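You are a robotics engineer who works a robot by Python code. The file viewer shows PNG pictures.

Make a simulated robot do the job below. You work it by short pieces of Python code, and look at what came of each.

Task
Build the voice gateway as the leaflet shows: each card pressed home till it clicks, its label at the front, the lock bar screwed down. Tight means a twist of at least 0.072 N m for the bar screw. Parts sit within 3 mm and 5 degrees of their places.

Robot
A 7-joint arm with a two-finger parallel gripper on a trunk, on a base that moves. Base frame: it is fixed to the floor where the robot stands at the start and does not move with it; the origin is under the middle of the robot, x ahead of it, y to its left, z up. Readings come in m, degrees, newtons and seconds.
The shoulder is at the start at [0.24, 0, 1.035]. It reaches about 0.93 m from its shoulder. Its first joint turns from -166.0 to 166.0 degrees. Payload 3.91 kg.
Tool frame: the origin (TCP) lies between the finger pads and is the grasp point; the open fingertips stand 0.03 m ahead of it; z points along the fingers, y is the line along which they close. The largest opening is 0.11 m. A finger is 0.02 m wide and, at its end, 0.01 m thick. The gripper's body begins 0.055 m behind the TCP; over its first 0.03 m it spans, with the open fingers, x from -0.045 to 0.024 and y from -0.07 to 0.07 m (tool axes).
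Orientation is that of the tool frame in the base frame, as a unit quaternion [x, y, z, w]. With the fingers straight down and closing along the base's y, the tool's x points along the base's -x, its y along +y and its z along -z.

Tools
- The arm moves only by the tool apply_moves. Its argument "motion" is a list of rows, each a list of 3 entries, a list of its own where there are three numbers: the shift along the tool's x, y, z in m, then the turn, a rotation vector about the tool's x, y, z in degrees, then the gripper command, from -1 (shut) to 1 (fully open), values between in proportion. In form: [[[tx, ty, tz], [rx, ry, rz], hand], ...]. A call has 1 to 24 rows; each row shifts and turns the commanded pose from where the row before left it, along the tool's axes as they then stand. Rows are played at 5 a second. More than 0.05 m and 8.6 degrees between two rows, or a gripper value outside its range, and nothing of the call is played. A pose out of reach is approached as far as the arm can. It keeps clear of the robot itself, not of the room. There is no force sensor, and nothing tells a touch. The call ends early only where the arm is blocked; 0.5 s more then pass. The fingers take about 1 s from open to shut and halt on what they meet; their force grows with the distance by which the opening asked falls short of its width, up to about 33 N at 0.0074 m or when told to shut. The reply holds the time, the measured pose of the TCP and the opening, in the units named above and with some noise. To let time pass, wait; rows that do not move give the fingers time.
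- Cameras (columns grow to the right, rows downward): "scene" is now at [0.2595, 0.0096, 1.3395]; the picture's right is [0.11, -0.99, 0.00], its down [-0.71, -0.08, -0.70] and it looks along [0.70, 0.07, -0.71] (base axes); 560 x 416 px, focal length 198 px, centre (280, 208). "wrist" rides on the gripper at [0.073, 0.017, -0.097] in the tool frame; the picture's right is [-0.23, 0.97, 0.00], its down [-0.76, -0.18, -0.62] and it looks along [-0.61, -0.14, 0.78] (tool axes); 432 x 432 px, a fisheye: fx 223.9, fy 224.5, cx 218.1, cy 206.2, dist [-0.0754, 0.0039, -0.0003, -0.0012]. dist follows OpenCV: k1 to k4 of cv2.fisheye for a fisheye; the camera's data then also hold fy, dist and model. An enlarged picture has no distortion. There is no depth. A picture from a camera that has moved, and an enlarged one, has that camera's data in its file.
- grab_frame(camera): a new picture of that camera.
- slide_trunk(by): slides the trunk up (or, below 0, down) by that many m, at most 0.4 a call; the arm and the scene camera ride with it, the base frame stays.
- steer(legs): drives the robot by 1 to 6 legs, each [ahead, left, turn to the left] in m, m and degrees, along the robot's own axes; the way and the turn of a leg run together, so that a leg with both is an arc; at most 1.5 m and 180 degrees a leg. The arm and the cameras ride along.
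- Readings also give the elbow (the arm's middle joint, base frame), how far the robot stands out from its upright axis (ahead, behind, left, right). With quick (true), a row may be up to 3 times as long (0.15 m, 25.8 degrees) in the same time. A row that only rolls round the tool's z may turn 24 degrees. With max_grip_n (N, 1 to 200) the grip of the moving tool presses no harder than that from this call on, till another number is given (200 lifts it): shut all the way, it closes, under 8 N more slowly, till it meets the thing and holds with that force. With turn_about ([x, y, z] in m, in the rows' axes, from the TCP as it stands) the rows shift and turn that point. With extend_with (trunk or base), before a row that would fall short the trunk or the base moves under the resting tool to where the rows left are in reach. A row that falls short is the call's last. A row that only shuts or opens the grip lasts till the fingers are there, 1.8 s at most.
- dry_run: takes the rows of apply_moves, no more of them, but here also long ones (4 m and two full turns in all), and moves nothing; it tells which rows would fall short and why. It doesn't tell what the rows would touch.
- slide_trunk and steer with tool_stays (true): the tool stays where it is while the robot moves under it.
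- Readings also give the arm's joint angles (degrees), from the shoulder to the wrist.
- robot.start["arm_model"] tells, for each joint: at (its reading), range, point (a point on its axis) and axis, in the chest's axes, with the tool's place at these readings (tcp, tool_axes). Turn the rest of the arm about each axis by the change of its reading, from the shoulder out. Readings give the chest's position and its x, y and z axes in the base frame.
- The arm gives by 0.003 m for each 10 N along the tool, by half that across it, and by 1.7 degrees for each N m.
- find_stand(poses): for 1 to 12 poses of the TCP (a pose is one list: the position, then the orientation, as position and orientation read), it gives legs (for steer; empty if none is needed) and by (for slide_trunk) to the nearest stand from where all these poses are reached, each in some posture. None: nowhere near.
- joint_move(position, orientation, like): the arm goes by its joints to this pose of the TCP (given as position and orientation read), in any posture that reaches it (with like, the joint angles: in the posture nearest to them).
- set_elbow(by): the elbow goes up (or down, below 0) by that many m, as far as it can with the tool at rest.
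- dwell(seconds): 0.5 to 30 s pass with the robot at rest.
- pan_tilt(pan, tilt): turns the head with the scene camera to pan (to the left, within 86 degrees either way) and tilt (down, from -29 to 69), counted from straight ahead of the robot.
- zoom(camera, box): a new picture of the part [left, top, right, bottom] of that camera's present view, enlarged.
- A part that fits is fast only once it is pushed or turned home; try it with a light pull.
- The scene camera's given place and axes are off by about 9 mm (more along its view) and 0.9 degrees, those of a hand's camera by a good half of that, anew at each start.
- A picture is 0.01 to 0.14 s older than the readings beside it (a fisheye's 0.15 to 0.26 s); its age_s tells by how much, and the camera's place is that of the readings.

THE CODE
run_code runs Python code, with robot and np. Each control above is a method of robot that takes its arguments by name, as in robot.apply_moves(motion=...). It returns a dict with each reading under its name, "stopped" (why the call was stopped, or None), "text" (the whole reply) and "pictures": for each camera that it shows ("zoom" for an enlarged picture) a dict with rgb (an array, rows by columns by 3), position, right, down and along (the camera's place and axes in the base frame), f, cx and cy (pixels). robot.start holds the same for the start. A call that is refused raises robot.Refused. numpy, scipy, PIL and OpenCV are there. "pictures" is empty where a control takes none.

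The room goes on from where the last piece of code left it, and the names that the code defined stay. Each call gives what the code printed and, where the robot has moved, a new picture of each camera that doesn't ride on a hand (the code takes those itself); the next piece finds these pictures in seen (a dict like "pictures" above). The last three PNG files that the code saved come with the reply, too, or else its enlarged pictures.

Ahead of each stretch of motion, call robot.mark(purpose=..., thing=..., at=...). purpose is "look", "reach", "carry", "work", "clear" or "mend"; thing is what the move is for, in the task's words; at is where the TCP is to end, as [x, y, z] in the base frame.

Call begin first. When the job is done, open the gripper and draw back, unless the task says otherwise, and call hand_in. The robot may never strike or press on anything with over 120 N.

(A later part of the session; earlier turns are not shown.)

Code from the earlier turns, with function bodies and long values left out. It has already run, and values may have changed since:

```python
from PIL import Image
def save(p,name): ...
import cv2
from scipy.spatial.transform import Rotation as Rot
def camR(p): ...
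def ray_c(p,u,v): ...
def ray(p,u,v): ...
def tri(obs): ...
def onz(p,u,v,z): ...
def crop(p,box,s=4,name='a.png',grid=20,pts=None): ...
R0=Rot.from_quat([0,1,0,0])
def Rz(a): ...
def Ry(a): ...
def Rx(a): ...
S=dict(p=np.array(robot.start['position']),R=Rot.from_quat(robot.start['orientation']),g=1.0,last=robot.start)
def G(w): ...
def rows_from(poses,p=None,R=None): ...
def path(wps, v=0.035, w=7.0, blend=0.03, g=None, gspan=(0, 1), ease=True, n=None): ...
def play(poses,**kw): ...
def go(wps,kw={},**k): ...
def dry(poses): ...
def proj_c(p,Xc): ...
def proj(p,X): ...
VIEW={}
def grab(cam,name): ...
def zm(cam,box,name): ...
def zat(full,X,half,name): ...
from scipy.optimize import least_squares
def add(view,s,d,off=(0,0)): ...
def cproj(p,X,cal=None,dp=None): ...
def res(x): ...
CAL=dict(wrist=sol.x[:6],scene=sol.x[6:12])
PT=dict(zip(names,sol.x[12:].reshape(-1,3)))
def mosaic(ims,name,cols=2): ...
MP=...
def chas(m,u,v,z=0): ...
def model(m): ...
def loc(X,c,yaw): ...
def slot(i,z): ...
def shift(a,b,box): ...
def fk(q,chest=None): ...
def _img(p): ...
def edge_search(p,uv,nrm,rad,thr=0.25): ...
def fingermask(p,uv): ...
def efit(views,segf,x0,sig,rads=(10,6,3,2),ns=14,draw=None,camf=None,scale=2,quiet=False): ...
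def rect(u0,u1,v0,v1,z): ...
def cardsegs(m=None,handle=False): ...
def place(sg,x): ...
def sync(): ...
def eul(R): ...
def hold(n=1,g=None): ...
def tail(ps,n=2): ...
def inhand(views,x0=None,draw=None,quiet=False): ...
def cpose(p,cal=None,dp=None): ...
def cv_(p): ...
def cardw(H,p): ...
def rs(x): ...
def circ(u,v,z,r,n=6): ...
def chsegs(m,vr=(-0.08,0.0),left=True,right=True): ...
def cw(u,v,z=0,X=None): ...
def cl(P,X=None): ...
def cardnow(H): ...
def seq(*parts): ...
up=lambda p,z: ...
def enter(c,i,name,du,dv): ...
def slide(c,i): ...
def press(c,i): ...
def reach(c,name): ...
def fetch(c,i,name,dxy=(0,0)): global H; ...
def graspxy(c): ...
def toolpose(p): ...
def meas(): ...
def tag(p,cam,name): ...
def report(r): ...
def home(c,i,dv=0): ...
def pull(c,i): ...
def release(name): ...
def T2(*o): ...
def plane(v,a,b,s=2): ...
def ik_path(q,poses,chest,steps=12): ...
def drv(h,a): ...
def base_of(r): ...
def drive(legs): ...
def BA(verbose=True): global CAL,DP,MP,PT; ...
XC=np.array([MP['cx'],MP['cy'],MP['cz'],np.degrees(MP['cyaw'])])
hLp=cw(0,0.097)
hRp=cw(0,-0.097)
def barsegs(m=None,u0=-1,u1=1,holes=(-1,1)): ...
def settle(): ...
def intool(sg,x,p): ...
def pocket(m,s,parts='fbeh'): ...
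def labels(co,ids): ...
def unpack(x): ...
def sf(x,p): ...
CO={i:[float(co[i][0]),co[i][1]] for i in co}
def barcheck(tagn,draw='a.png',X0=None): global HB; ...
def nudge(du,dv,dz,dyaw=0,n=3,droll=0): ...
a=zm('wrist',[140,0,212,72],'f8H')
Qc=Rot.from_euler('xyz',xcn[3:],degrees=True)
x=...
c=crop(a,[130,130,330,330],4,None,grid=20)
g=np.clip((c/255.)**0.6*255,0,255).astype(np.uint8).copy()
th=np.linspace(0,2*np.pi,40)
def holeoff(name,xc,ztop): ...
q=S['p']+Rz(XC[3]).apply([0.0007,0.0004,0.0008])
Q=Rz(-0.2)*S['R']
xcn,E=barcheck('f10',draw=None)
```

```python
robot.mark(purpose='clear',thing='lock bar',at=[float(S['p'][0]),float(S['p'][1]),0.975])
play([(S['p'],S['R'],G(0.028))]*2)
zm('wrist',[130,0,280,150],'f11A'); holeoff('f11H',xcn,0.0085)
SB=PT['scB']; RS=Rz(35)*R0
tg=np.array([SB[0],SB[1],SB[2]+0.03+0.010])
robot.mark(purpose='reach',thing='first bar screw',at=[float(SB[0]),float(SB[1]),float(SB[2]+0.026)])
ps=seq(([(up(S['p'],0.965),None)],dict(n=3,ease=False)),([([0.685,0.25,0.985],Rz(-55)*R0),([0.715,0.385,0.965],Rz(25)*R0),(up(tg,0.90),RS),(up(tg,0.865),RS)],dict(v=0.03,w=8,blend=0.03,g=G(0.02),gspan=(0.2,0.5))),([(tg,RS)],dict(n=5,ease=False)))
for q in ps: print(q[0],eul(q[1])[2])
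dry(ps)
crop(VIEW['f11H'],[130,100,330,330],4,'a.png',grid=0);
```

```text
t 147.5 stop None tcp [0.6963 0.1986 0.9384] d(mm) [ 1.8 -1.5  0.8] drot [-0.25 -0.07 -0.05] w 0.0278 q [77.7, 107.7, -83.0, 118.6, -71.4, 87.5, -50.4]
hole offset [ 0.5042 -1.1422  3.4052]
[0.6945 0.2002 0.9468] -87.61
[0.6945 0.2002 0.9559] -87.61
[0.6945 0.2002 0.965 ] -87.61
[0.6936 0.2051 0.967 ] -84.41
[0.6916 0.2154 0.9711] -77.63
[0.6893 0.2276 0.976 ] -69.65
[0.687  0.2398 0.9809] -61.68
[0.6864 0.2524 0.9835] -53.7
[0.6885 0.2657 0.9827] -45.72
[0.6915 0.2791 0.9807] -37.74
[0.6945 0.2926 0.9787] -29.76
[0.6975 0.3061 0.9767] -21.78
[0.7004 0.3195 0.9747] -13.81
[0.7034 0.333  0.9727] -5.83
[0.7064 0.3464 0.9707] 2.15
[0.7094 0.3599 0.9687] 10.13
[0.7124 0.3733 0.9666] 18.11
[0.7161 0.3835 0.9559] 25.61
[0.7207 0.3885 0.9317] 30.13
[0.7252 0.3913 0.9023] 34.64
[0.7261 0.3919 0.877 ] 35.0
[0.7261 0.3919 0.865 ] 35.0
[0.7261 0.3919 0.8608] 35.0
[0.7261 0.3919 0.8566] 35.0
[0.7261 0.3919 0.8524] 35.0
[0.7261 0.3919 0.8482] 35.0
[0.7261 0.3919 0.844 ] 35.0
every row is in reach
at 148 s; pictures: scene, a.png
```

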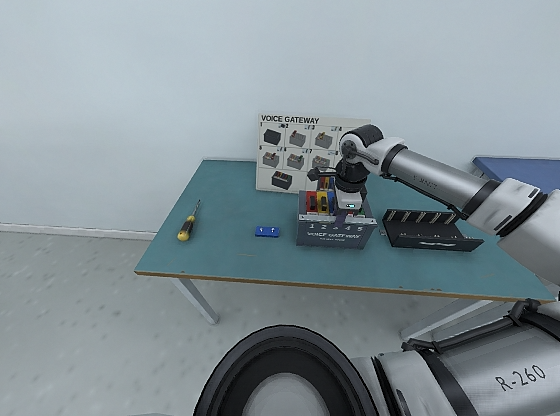

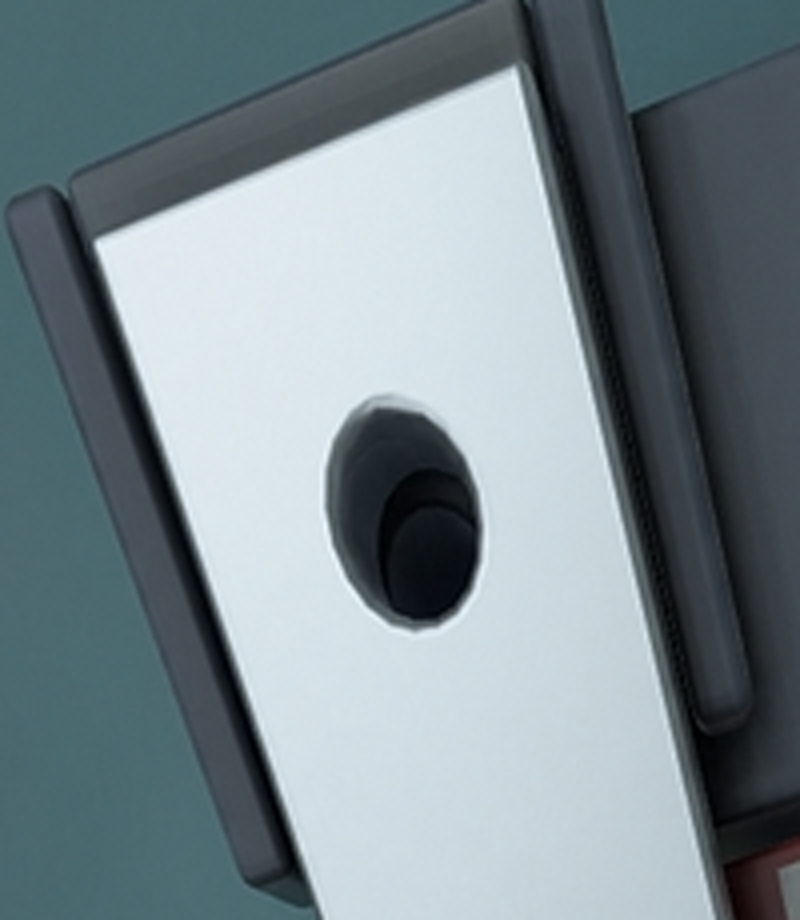

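```python
RS=Rz(-87.5)*R0
tg=np.array([SB[0]-0.001,SB[1],SB[2]+0.03+0.010])
ps=seq(([(up(S['p'],0.962),None)],dict(n=3,ease=False)),([([0.692,0.22,0.98],RS),(up(tg,0.975),RS),(up(tg,0.865),RS)],dict(v=0.034,blend=0.03,g=G(0.02),gspan=(0.2,0.5))),([(tg,RS)],dict(n=5,ease=False)))
play(ps); settle()
w=grab('wrist','h1'); zm('wrist',[130,60,290,220],'h1A'); zm('wrist',[175,115,247,187],'h1S')
mosaic([crop(VIEW['h1A'],[0,0,432,432],2,None,grid=40,pts=cproj(VIEW['h1A'],[PT[k] for k in ('scA','scB','h1','h2','h3','h4')],CAL,{})),crop(VIEW['h1S'],[0,0,432,432],2,None,grid=40)],'a.png')
s=grab('scene','sh1'); a=zat(cv_(s),SB,35,'sh1S'); crop(a,[180,100,380,280],4,'b.png',grid=20)
a=zat(cv_(s),cw(0,0,0),35,'sh1C'); crop(a,[20,130,560,290],3,'c.png',grid=0);
```

```text
t 151.6 stop None tcp [0.7265 0.3923 0.8436] d(mm) [ 1.3  0.4 -0.4] drot [ 0.05  0.17 -0.18] w 0.0206 q [47.6, 101.8, -95.2, 116.6, -81.5, 80.2, -24.3]
t 152.1 stop None tcp [0.7267 0.3922 0.8437] d(mm) [ 1.5  0.3 -0.4] drot [ 0.06  0.15 -0.2 ] w 0.0206 q [47.6, 101.8, -95.2, 116.6, -81.5, 80.2, -24.3]
at 152 s; pictures: scene, a.png, b.png, c.png
```

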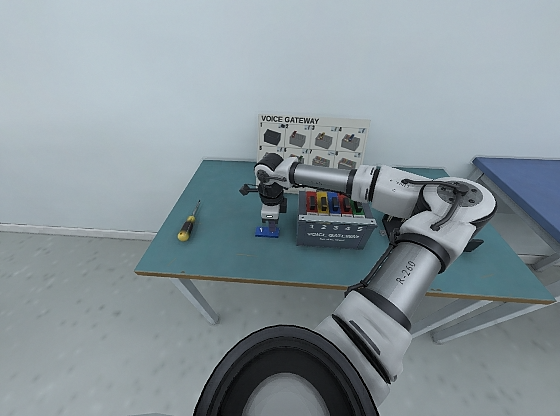

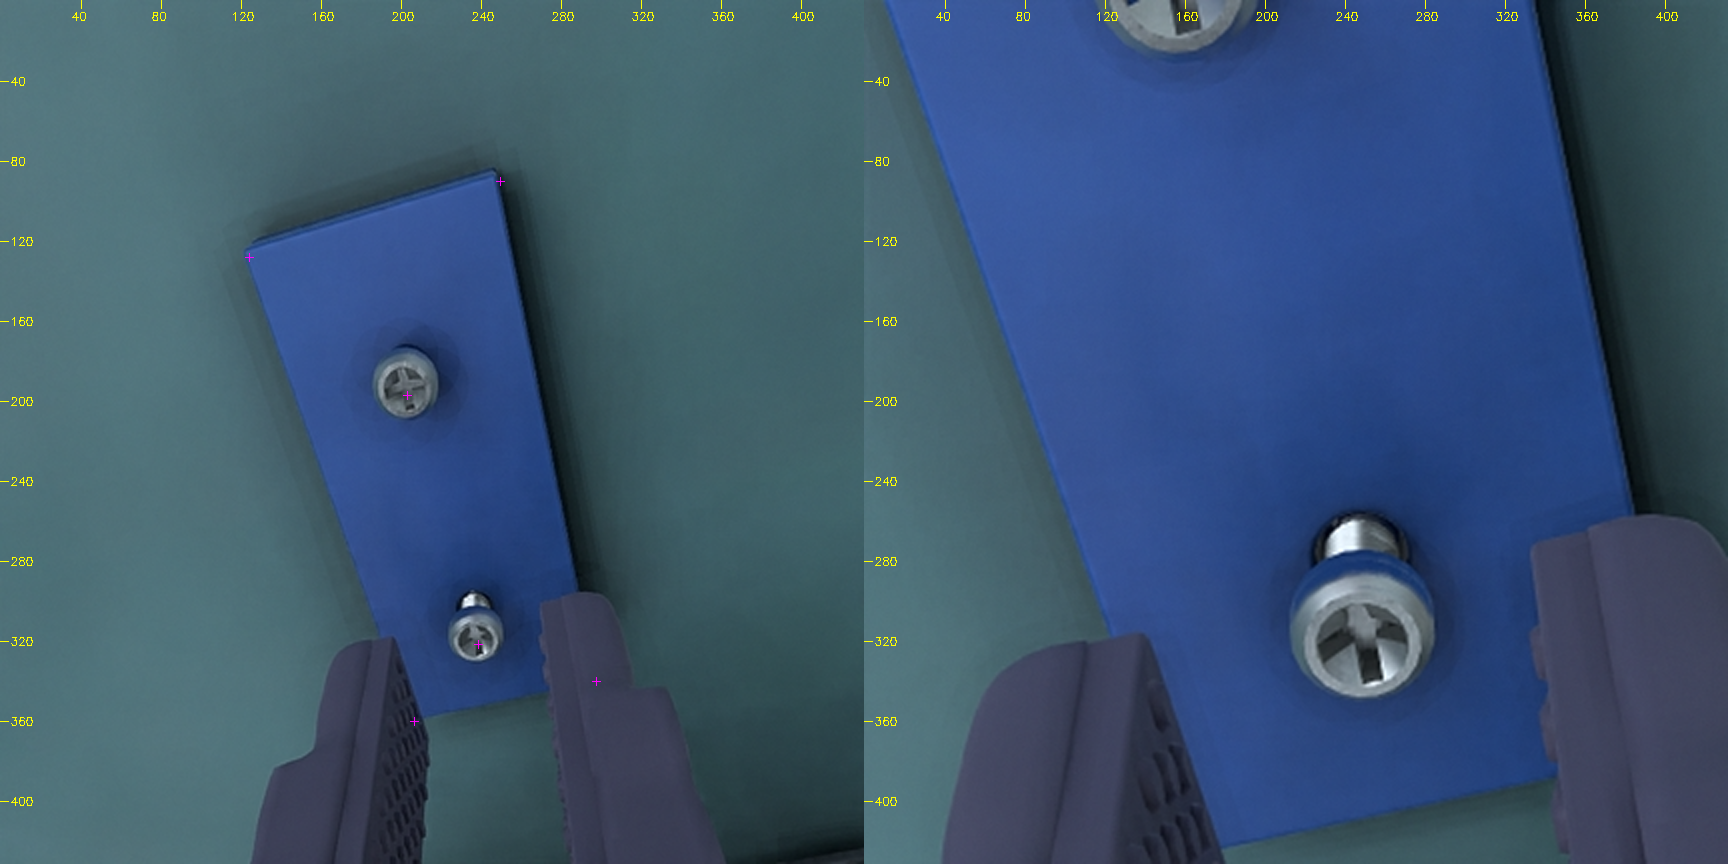

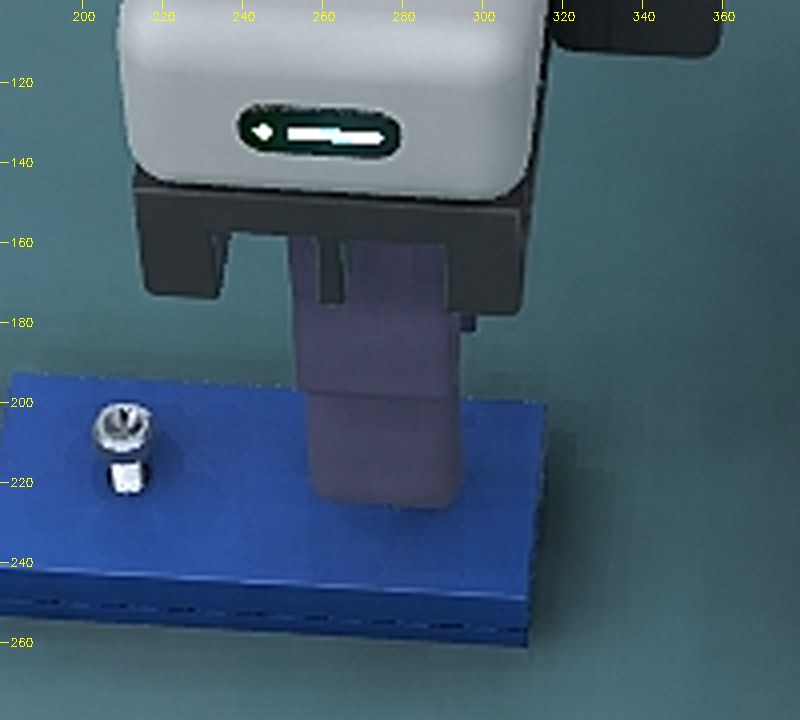

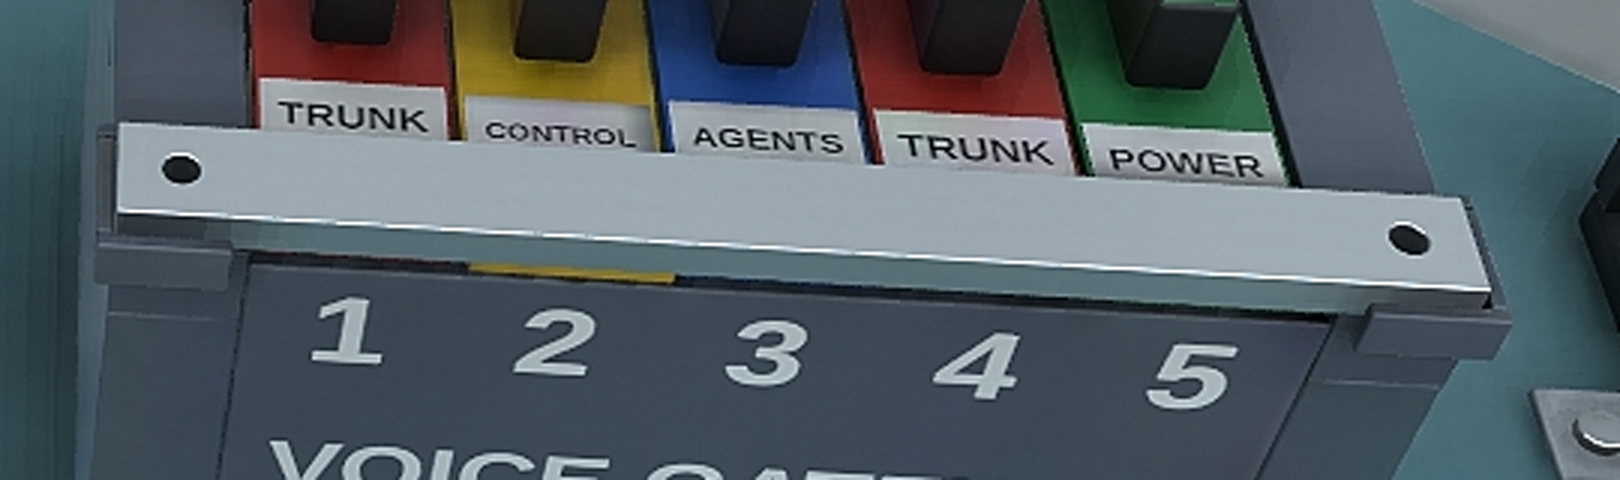

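```python
add('h1S',2,dict(scB=(498,646)))
add('h1A',2,dict(scA=(404,389),h2=(246,252),h3=(496,177)))
add('w10S',4,dict(scA=(1379-864,637),scB=(1042-864,737),h2=(1518-864,412),h3=(1490-864,759)),off=(100,100))
add('sf1S',4,dict(scA=(1191-880,206),scB=(1470-880,223),h2=(1043-880,352),h1=(1599-880,383),h3=(1080-880,158),h4=(1619-880,189)),off=(200,180))
BA()
for k in ('scA','scB','h1','h2','h3','h4','hL','hR'): print(k,PT[k])
def intoolframe(X,name):
    p=VIEW[name]; o,Rc=cpose(p); o0,R0_=cpose(p,CAL,{}); Xb=o0+R0_@(Rc.T@(X-o)); tp,TR=toolpose(p); return TR.inv().apply(Xb-tp)
print('screw top in tool',intoolframe(PT['scB'],'h1S')*1000)
a=VIEW['h1S']; g=crop(a,[190,230,310,370],7,None,grid=20)
for z,r_,col in ((0,0.0035,(255,0,0)),(-0.001,0.00425,(0,255,0)),(-0.005,0.00425,(255,255,0)),(-0.0124,0.0025,(255,0,255))):
    uv=(cproj(a,PT['scB']+np.c_[r_*np.cos(th),r_*np.sin(th),np.full(40,z)])-[190,230]+.5)*7-.5
    for q_ in uv: cv2.circle(g,tuple(int(round(t)) for t in q_),2,col,-1)
Image.fromarray(g).save('a.png')
```

```text
{'wrist': array([-0.0002, -0.0003,  0.0038,  0.001 ,  0.0039,  0.0144]), 'scene': array([ 0.0026, -0.0003, -0.004 , -0.0129, -0.0057, -0.0023])} rms 0.693333558854517
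{0: array([-0.0003, -0.0003, -0.0005, -0.0007,  0.0003,  0.0008]), 1: array([-0.0014, -0.0002,  0.0006,  0.0017, -0.0005, -0.002 ]), 2: array([ 0.0008, -0.0001,  0.0006, -0.0001, -0.0002,  0.0002]), 5: array([-0.0008,  0.0004, -0.0009,  0.0002,  0.0004, -0.0001]), 13: array([ 0.0008,  0.0001, -0.0003, -0.0005, -0.0008,  0.0001]), 23: array([ 0.0008, -0.0006, -0.    , -0.    , -0.    ,  0.    ]), 57: array([ 0.0001, -0.0003,  0.0001, -0.    ,  0.    ,  0.    ]), 60: array([-0.0005,  0.0019,  0.0002,  0.0002,  0.0007,  0.0001]), 80: array([ 0.    ,  0.    , -0.0001,  0.    , -0.    ,  0.    ])}
{'cx': 0.6964, 'cy': 0.2009, 'cz': 0.9082, 'cyaw': 0.0454, 'Hh': 0.097, 'uF': 0.0119, 'uB': 0.1038, 'uW': 0.1086, 'zR': -0.0036, 'v0': 0.0079, 'P': 0.034, 'm': 0.0048, 'uT': 0.1252, 'vi': 0.086, 'vo': 0.1078, 'kyaw': 0.0429, 'kz': 0.907, 'L': 0.132, 'W': 0.0325, 'tipx': 0.0091, 'tipy': 0.0013, 'tipz': 0.0299, 'yx': 0.7753, 'yy': -0.0289, 'rx': 0.7778, 'ry': -0.0789, 'gx': 0.7799, 'gy': -0.1292, 'qx': 0.7822, 'qy': -0.1788, 'bx': 0.7845, 'by': -0.2288}
sd [0.0003 0.0009 0.0014 0.0014 0.0013 0.0012]
out w2K yBL [-2.1168 -0.3844]
out w10R W3R [-1.197   1.8755]
scA [0.724  0.4324 0.8033]
scB [0.7259 0.3923 0.8036]
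h1 [0.7091 0.3719 0.7914]
h2 [0.7056 0.4514 0.7914]
h3 [0.7411 0.453  0.791 ]
h4 [0.7445 0.3735 0.7907]
hL [0.692  0.2978 0.9082]
hR [0.7008 0.104  0.9082]
screw top in tool [ 0.0411 -0.7322 39.9278]
at 152 s; pictures: a.png
```

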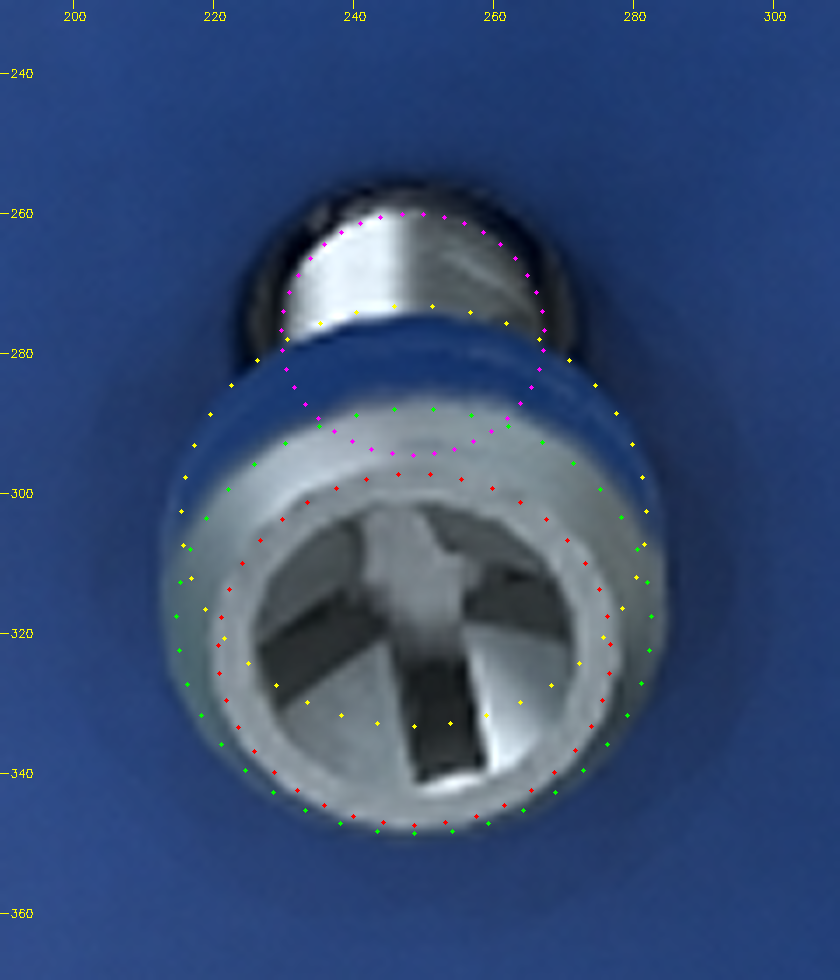

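```python
XC=np.array([MP['cx'],MP['cy'],MP['cz'],2.5])
def tmove(d,n=3,tailn=0,g=None):
    q=S['p']+S['R'].apply(d); ps=path([(q,S['R'])],n=n,ease=False,g=g); return play(ps+[ps[-1]]*tailn)
def tcirc(c,r,p,n=12,tilt=(0,0)):
    tp,TR=toolpose(p); sg=np.array(circ(0,0,0,r,n)); P=Rot.from_euler('xy',tilt,degrees=True).apply(sg.reshape(-1,3))+c
    return (tp+TR.apply(P)).reshape(-1,2,3)
def toolray(name,u,v):
    p=VIEW[name]; o,Rc=cpose(p,CAL,{}); tp,TR=toolpose(p); return TR.inv().apply(o-tp),TR.inv().apply(Rc@ray_c(p,u,v))
def attoolz(name,u,v,z):
    o,d=toolray(name,u,v); return o+d*(z-o[2])/d[2]
def tproj(name,P):
    p=VIEW[name]; tp,TR=toolpose(p); return cproj(p,tp+TR.apply(np.atleast_2d(P)),CAL,{})
HOL=np.array([PT[k] for k in ('h1','h2','h3','h4')]); HOL[:,2]=HOL[:,2].mean(); hc=HOL.mean(0)
def holderfit(names,sc,draw=None):
    sg=np.array([(HOL[i]-hc,HOL[(i+1)%4]-hc) for i in (0,2,3)]+[(a+PT[k]-hc,b+PT[k]-hc) for k in sc for a,b in circ(0,0,0,0.0029,8)])
    x=efit(names,lambda x,p:place(sg,x),np.r_[hc,0,0,0],[.002,.002,.002,.1,.1,.3],rads=(8,4,2),draw=draw,quiet=True)
    tp,TR=toolpose(VIEW[names[0]]); Q=Rot.from_euler('xyz',x[3:],degrees=True)
    for k in sc: print(k,'top in tool (mm)',(TR.inv().apply(x[:3]+Q.apply(PT[k]-hc)-tp)*1000).round(2))
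    return x
holderfit(['h1A'],['scA','scB'])
tmove([0.0,-0.0007,0.0143],n=5); settle()
zm('wrist',[130,45,290,205],'h2A'); zm('wrist',[175,125,247,197],'h2S')
holderfit(['h2A'],['scA','scB'],draw='a.png');
```

```text
scA top in tool (mm) [40.77 -0.71 38.29]
scB top in tool (mm) [ 0.58 -0.52 38.  ]
t 153.5 stop None tcp [0.7266 0.3921 0.8297] d(mm) [ 2.2  0.3 -0. ] drot [ 0.09  0.08 -0.16] w 0.0206 q [47.3, 100.9, -96.9, 116.7, -83.2, 79.1, -24.0]
t 154.0 stop None tcp [0.7268 0.3919 0.8295] d(mm) [ 2.4  0.1 -0.2] drot [ 0.08  0.09 -0.17] w 0.0206 q [47.4, 100.8, -96.9, 116.7, -83.2, 79.1, -24.0]
scA top in tool (mm) [41.09 -0.92 23.98]
scB top in tool (mm) [ 0.9  -0.8  23.67]
at 154 s; pictures: scene, a.png
```

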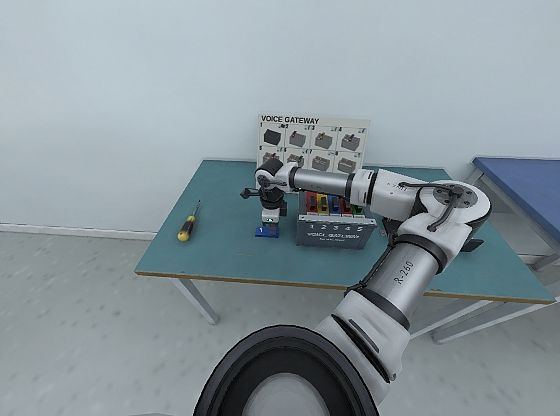

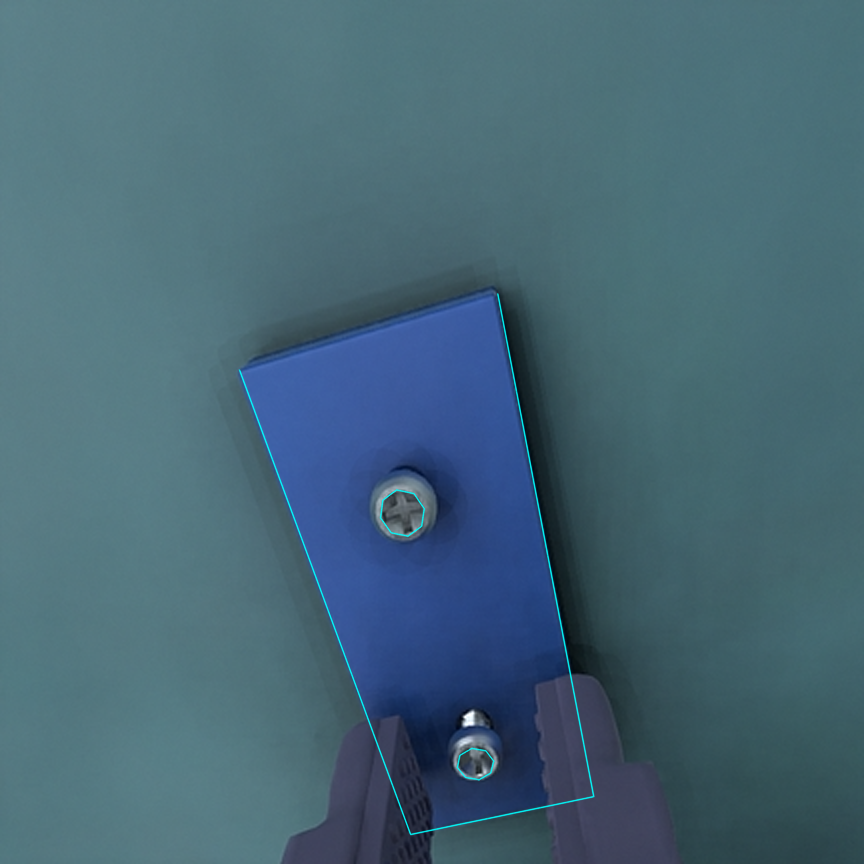

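```python
q=S['p']+S['R'].apply([0.0004,-0.001,0])
play([(q,S['R'],G(0.02)),(q,S['R'],G(0.016)),(q,S['R'],-1.0)])
zm('wrist',[175,125,247,197],'h3S')
robot.mark(purpose='carry',thing='first bar screw',at=[float(hLp[0]),float(hLp[1]),0.955])
play([(q+[0,0,z],S['R'],-1.0) for z in (0.001,0.003,0.006,0.010,0.015,0.022)])
zm('wrist',[175,125,247,197],'h4S'); zm('wrist',[130,45,290,205],'h4A')
mosaic([crop(VIEW[v],[0,0,432,432],2,None,grid=40) for v in ('h3S','h4S')],'a.png'); crop(VIEW['h4A'],[0,0,432,432],1,'b.png',grid=0);
```

```text
t 155.1 stop None tcp [0.7253 0.3918 0.8269] d(mm) [ 1.8 -0.4 -2.9] drot [ 0.04  0.07 -0.17] w 0.0078 q [47.3, 100.8, -97.0, 116.9, -83.3, 79.0, -23.7]
t 156.7 stop None tcp [0.7249 0.3926 0.8511] d(mm) [ 1.5  0.4 -0.6] drot [ 0.05  0.04 -0.22] w 0.0078 q [47.8, 102.4, -94.4, 116.9, -80.7, 80.5, -24.1]
at 157 s; pictures: scene, a.png, b.png
```

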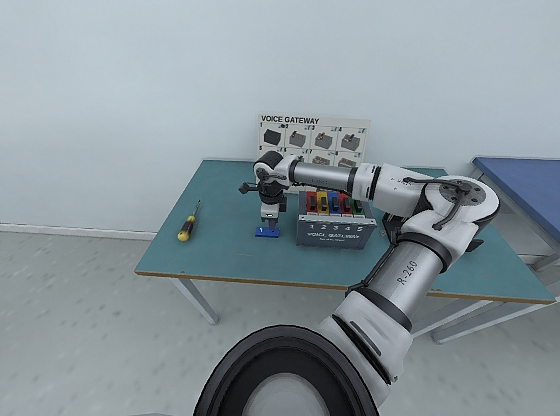

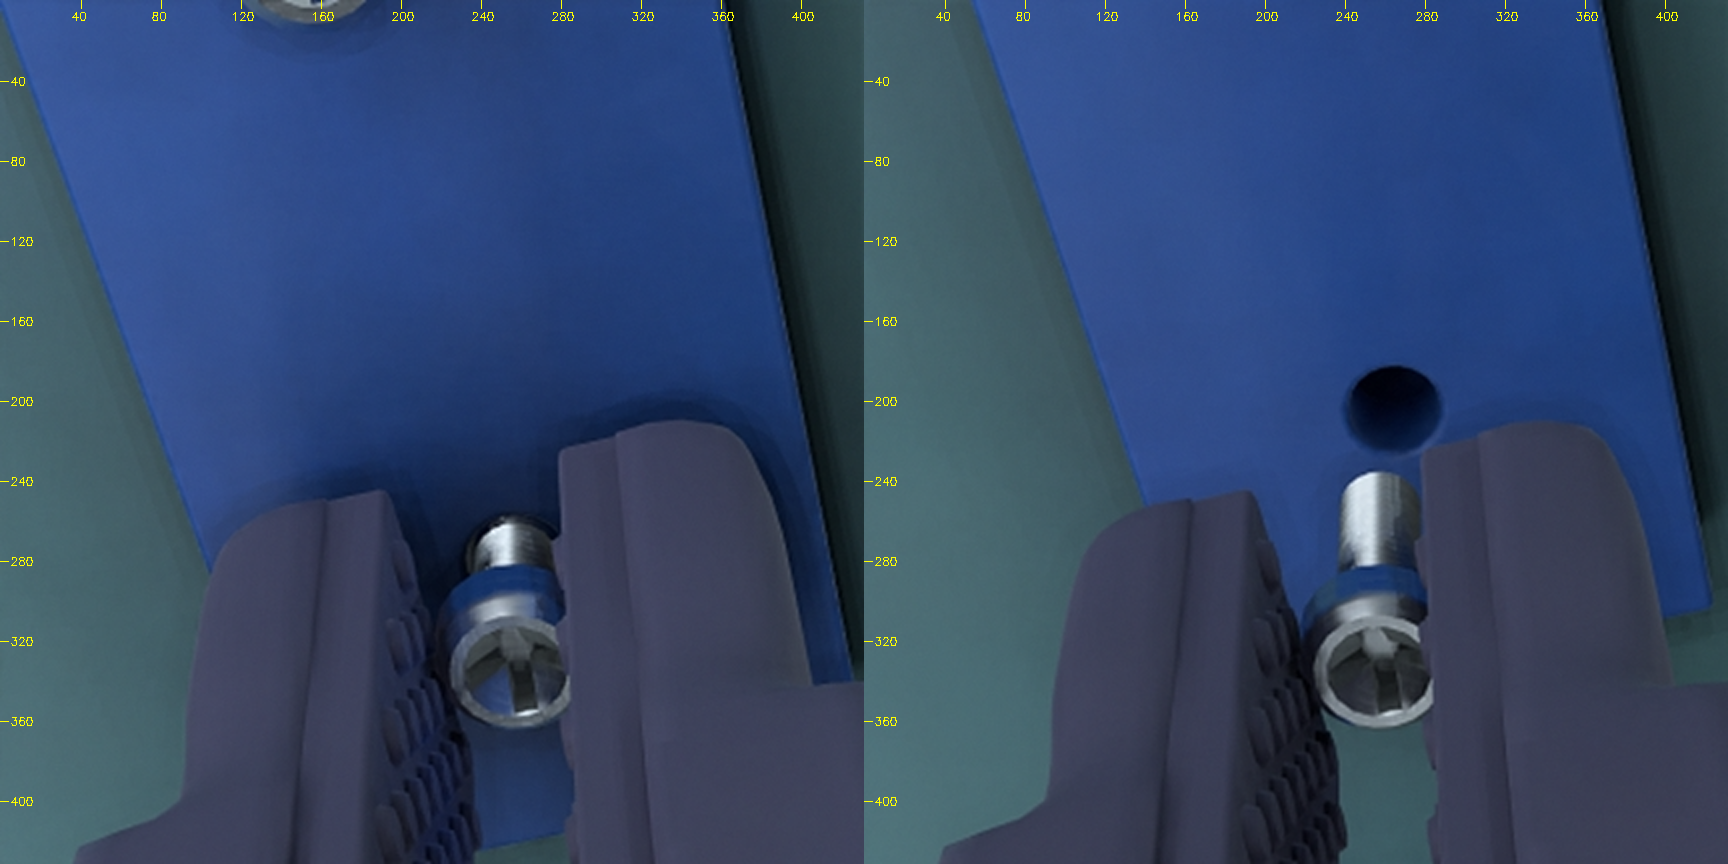

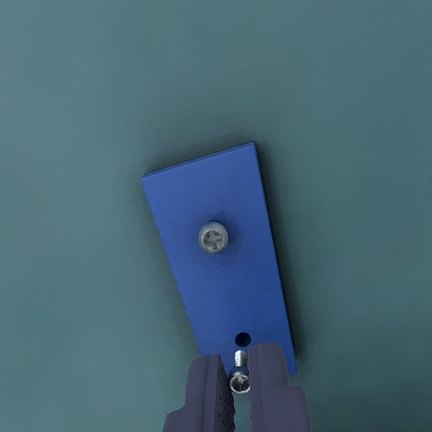

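```python
# holder as a box; one pose per view, shared size
def hsegs(L,W,T,name):
    a,b=W/2,L/2   # local: x across, y along
    top=dict(front=[(-a,-b*.9,0),(-a,b*.9,0)],back=[(a,-b*.9,0),(a,b*.9,0)],left=[(-a*.9,b,0),(a*.9,b,0)],right=[(-a*.9,-b,0),(a*.9,-b,0)])
    bot={k:[(p[0],p[1],-T) for p in v] for k,v in top.items()}
    if name[0]=='h': return [top['front'],top['right'],bot['back'],bot['left']]
    if name=='f1S': return [top['front'],top['right'],bot['back'],top['left']]
    if name=='w10L': return [bot['front'],bot['right'],top['back'],top['left']]
hyaw=np.degrees(np.arctan2(HOL[2,1]-HOL[1,1]+HOL[3,1]-HOL[0,1],HOL[2,0]-HOL[1,0]+HOL[3,0]-HOL[0,0])); print(hyaw)
vs=['f1S','w10L','h1A','h2A','h4A']
def sf(x,p):
    k=vs.index(p['name']); return place(np.array(hsegs(x[0],x[1],x[2],p['name']),float),np.r_[x[4+3*k:7+3*k],0,0,x[3]])
x=efit(vs,sf,np.r_[0.0797,0.0357,0.0105,hyaw,np.tile(hc,5)],np.r_[.0003,.0003,.001,.3,np.tile([.0012,.0012,.0012],5)],rads=(6,3,2),draw='a.png',scale=1,quiet=True); print(x[:4]); print(x[4:].reshape(-1,3)-hc)
HD=x[:4].copy()
for k,n in enumerate(vs[2:4]):
    tp,TR=toolpose(VIEW[n]); print(n,(TR.inv().apply(x[10+3*k:13+3*k]+PT['scB']-hc-tp)*1000).round(2))
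for z0 in (0.024,0.025,0.026):
    top=attoolz('h4S',258.5,335.3,z0); o,d=toolray('h4S',258.3,236+17.3); t=(top[0]-o[0])/d[0]; print(top*1000,(o+d*t)*1000)
```

```text
2.6104875910329026
[0.0794 0.0358 0.0073 2.5563]
[[ 0.0008 -0.0019  0.0011]
 [-0.0003  0.0023 -0.0041]
 [ 0.      0.0005  0.0016]
 [ 0.0001  0.0007  0.0022]
 [ 0.0004  0.0003  0.0049]]
h1A [ 0.55 -0.68 38.46]
h2A [ 1.01 -0.81 23.71]
[-0.4317  0.1624 24.    ] [-0.4317  0.3558 43.0164]
[-1.0349  0.0276 25.    ] [-1.0349  0.2227 44.1772]
[-1.638  -0.1072 26.    ] [-1.638   0.0896 45.338 ]
at 157 s; pictures: a.png
```

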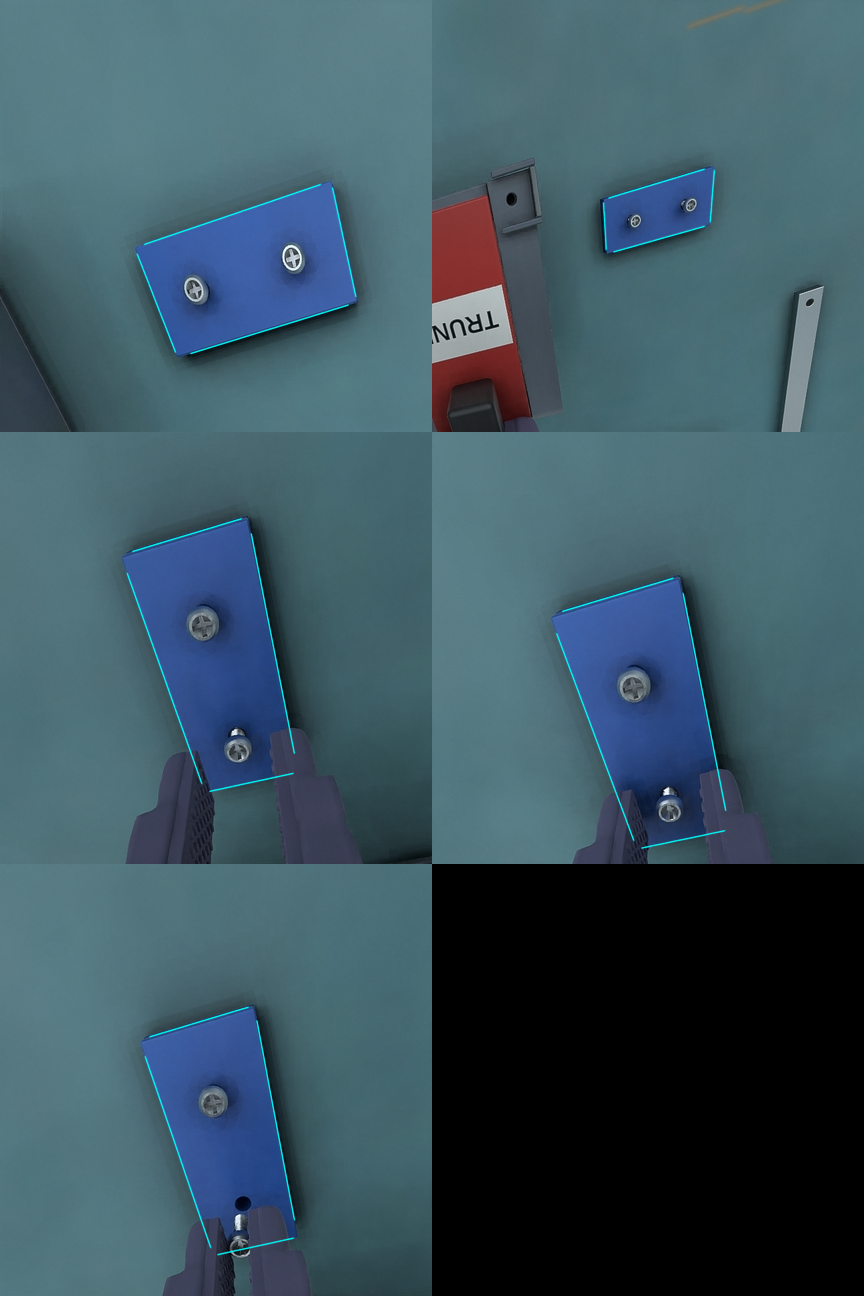

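```python
RH=Rz(15)*R0; ZB=XC[2]+0.009
tg=up(hLp,ZB+0.005+0.0427)+[-0.001,0.0003,0]
ps=seq(([(up(S['p'],0.93),Rz(-62)*R0),([0.712,0.365,0.99],Rz(-30)*R0),(up(tg,0.99),RH),(up(tg,0.977),RH)],dict(v=0.028,w=8,blend=0.02)),([(tg,RH)],dict(n=4,ease=False)))
play(ps); settle()
w=grab('wrist','i1'); zm('wrist',[175,115,247,187],'i1S'); zm('wrist',[130,60,290,220],'i1A')
mosaic([crop(VIEW[v],[0,0,432,432],2,None,grid=40) for v in ('i1S','i1A')],'a.png')
s=grab('scene','si1'); a=zat(cv_(s),up(hLp,0.92),35,'si1S'); crop(a,[220,140,340,260],7,'b.png',grid=20);
```

```text
t 161.0 stop None tcp [0.694  0.2964 0.9638] d(mm) [ 2.7 -1.7 -1.1] drot [ 0.03  0.21 -0.1 ] w 0.0078 q [64.4, 101.8, -74.9, 120.2, -71.9, 96.9, -136.2]
t 161.5 stop None tcp [0.6939 0.2965 0.9639] d(mm) [ 2.6 -1.6 -1. ] drot [ 0.03  0.21 -0.09] w 0.0078 q [64.4, 101.8, -74.9, 120.2, -71.9, 96.9, -136.1]
at 161 s; pictures: scene, a.png, b.png
```

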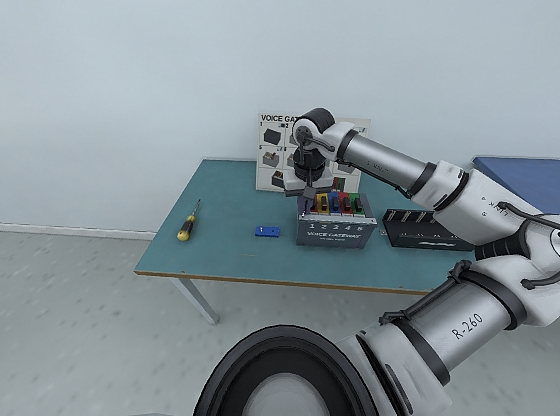

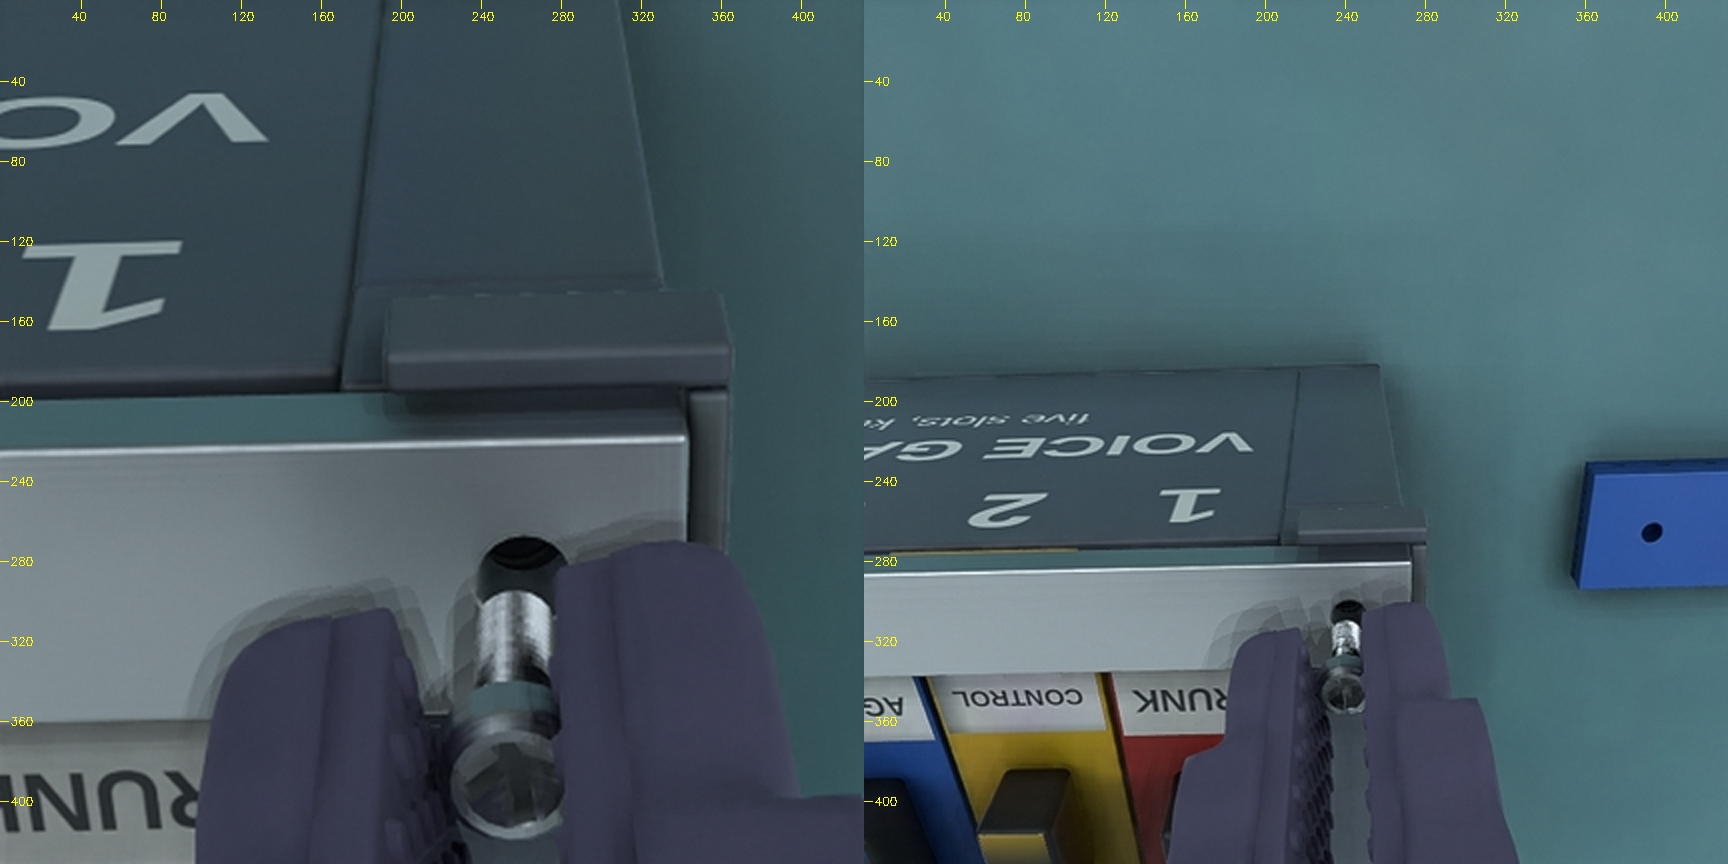

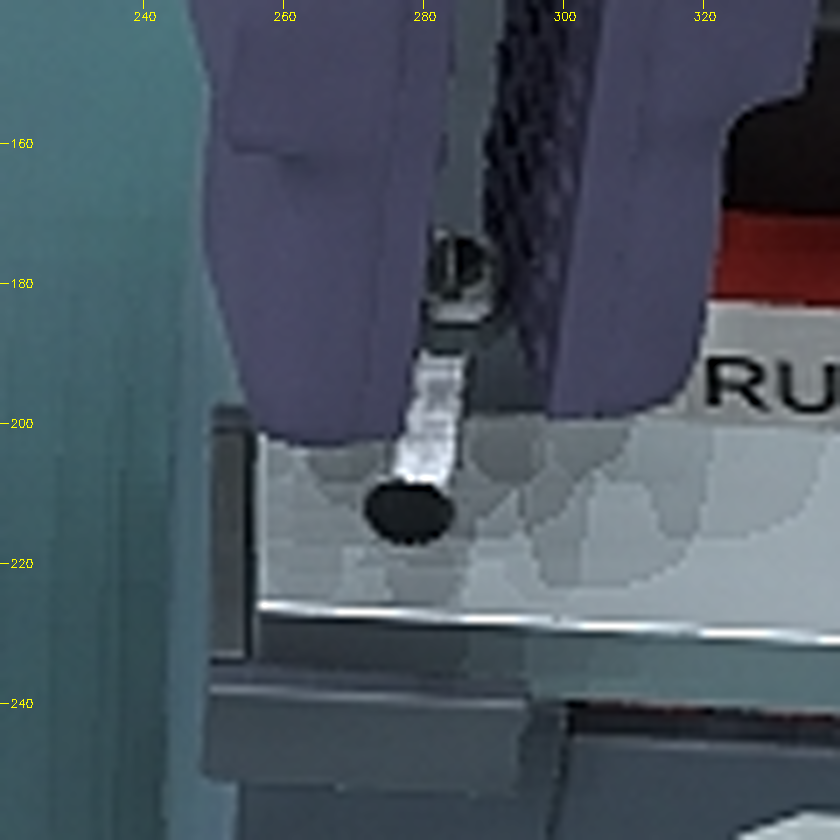

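```python
def ellfit(name,c0,rad,arc=(0,360),n=40,search=4,normal=(0,0,1),sign=0):
    # fit the picture centre of a level circle of radius rad whose centre lies at the depth of c0 (base frame)
    p=VIEW[name]; a=np.radians(np.linspace(arc[0],arc[1],n,endpoint=False)); tp,TR=toolpose(p)
    ex=np.array([1.,0,0]); ey=np.array([0,1.,0])
    if p['cam']=='wrist': ex=TR.apply([1,0,0]); ey=TR.apply([0,1,0])
    def pts(x): return c0+x[0]*ex+x[1]*ey+(rad+x[2])*(np.outer(np.cos(a),ex)+np.outer(np.sin(a),ey))
    x=np.zeros(3)
    for s in (search,search/2,1.5):
        uv=cproj(p,pts(x),CAL,{}); cc=cproj(p,c0+x[0]*ex+x[1]*ey,CAL,{})[0]; nr=uv-cc; nr/=np.linalg.norm(nr,axis=1)[:,None]
        t,ok=edge_search(p,uv,nr,s); m=uv+nr*t[:,None]
        sol=least_squares(lambda y:np.r_[(((cproj(p,pts(y*1e-3),CAL,{})-m)*nr).sum(1))[ok],y[2]/0.2],x*1e3,loss='cauchy',f_scale=0.5); x=sol.x*1e-3
    return cproj(p,c0+x[0]*ex+x[1]*ey,CAL,{})[0],rad+x[2]
def relpos(wname,sname,w_obj,w_hole,s_obj,s_hole,Xh):
    # offset of obj from hole, each camera corrected so that the hole falls on Xh
    rs=[]
    for n,ob,ho in ((wname,w_obj,w_hole),(sname,s_obj,s_hole)):
        p=dict(VIEW[n]); o,Rc=cpose(p,CAL,{}); dh=Rc@ray_c(p,*ho); do=Rc@ray_c(p,*ob); o2=Xh-dh*np.linalg.norm(Xh-o); rs.append((o2,do))
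    A=sum(np.eye(3)-np.outer(d,d) for o,d in rs)+0; W=[1,0.3]
    A=sum(w*(np.eye(3)-np.outer(d,d)) for w,(o,d) in zip(W,rs)); b=sum(w*(np.eye(3)-np.outer(d,d))@o for w,(o,d) in zip(W,rs)); X=np.linalg.solve(A,b)
    print('two views (mm)',((X-Xh)*1000).round(2))
    o,d=rs[0]
    for dz in (0,2,3,4,5,6): print('  wrist ray at height',dz,((o+d*(Xh[2]+dz*1e-3-o[2])/d[2]-Xh)*1000).round(2))
    return X-Xh
def chfit(name,side,draw=None):
    def sf(x,p):
        ids=[1,2] if side>0 else [5,4]
        L=labels(CO,ids)[1::2]+[[(-0.0097,side*0.04,0.009),(-0.0097,side*0.105,0.009)],[(0.0097,side*0.04,0.009),(0.0097,side*0.08,0.009)],[(-0.009,side*0.1075,0.009),(0,side*0.1075,0.009)],
           [(-0.0096,side*0.1077,-0.02),(-0.0096,side*0.1077,-0.11)],[(-0.0096,side*0.086,-0.02),(-0.0096,side*0.086,-0.11)],[(-0.0096,side*0.02,-0.1255),(-0.0096,side*0.105,-0.1255)]]
        return place(np.array(L,float),x)
    x=efit([name],sf,np.r_[XC[:3],0,0,XC[3]],[.002,.002,.002,.1,.1,.15],rads=(9,5,3,2),draw=draw); tp,TR=toolpose(VIEW[name])
    Xh=x[:3]+Rot.from_euler('xyz',x[3:],degrees=True).apply([0,side*0.097,0.009]); print('hole top in tool',(TR.inv().apply(Xh-tp)*1000).round(2)); return Xh
Xh=chfit('i1A',1,'a.png')
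c0=onz({**cv_(VIEW['i1S'])},261.5,288,Xh[2]); uvh,rr=ellfit('i1S',c0,0.0031,arc=(-110,60)); print(uvh,rr)
tp,TR=toolpose(VIEW['i1S']); c1=tp+TR.apply(attoolz('i1S',257.5,312.8,0.0427)); uvt,rr=ellfit('i1S',c1,0.0025,arc=(-55,35)); print(uvt,rr)
relpos('i1S','si1S',uvt,uvh,(280.4,204.8),(278,212.7),Xh);
```

```text
efit n 106 of 112 med 0.17 sd [0.0002 0.0001 0.0002 0.0485 0.0437 0.0853]
hole top in tool [ 1.19  1.1  46.01]
[261.9649 290.3543] 0.003097066084325807
[257.1    312.0258] 0.0024151626431574065
two views (mm) [ 0.12 -0.68  5.65]
  wrist ray at height 0 [ 3.09 -0.56  0.  ]
  wrist ray at height 2 [ 2.04 -0.6   2.  ]
  wrist ray at height 3 [ 1.51 -0.62  3.  ]
  wrist ray at height 4 [ 0.98 -0.65  4.  ]
  wrist ray at height 5 [ 0.46 -0.67  5.  ]
  wrist ray at height 6 [-0.07 -0.69  6.  ]
at 161 s; pictures: a.png
```

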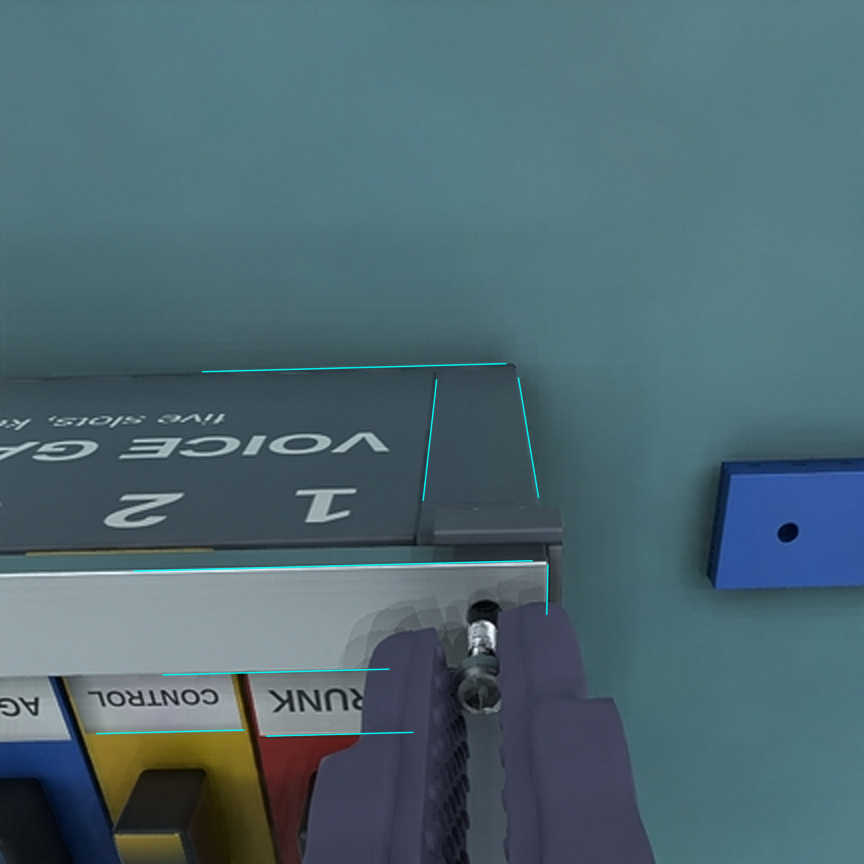

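```python
S['p']=S['p']+[0.002,-0.0002,0]   # steady offset of my record since the drive
robot.mark(purpose='work',thing='first bar screw into the left hole',at=[float(hLp[0]),float(hLp[1]),0.95])
q=S['p']+[-0.0008,0.0007,-0.003]
play(path([(q,S['R'])],n=3,ease=False)); settle()
def screwlook(t,side,hguess=None):
    zm('wrist',[175,115,247,187],t+'S'); zm('wrist',[130,60,290,220],t+'A')
    s=grab('scene','s'+t); a=zat(cv_(s),up(hLp if side>0 else hRp,0.92),35,'s'+t+'S')
    mosaic([crop(VIEW[t+'S'],[190,240,330,432],5,None,grid=20),crop(a,[230,150,330,260],8,None,grid=20)],'a.png')
screwlook('i2',1); Xh=chfit('i2A',1)
```

```text
t 162.5 stop None tcp [0.6923 0.2983 0.962 ] d(mm) [-0.1 -0.3  0.1] drot [ 0.09  0.19 -0.09] w 0.0078 q [64.3, 101.7, -75.0, 120.3, -72.1, 96.8, -136.0]
t 163.0 stop None tcp [0.6924 0.2981 0.9622] d(mm) [-0.1 -0.5  0.3] drot [ 0.09  0.19 -0.11] w 0.0078 q [64.4, 101.7, -75.0, 120.3, -72.1, 96.8, -136.0]
efit n 105 of 112 med 0.15 sd [0.0002 0.     0.0002 0.0494 0.0434 0.0838]
hole top in tool [ 1.24  0.72 44.61]
at 163 s; pictures: scene, a.png
```

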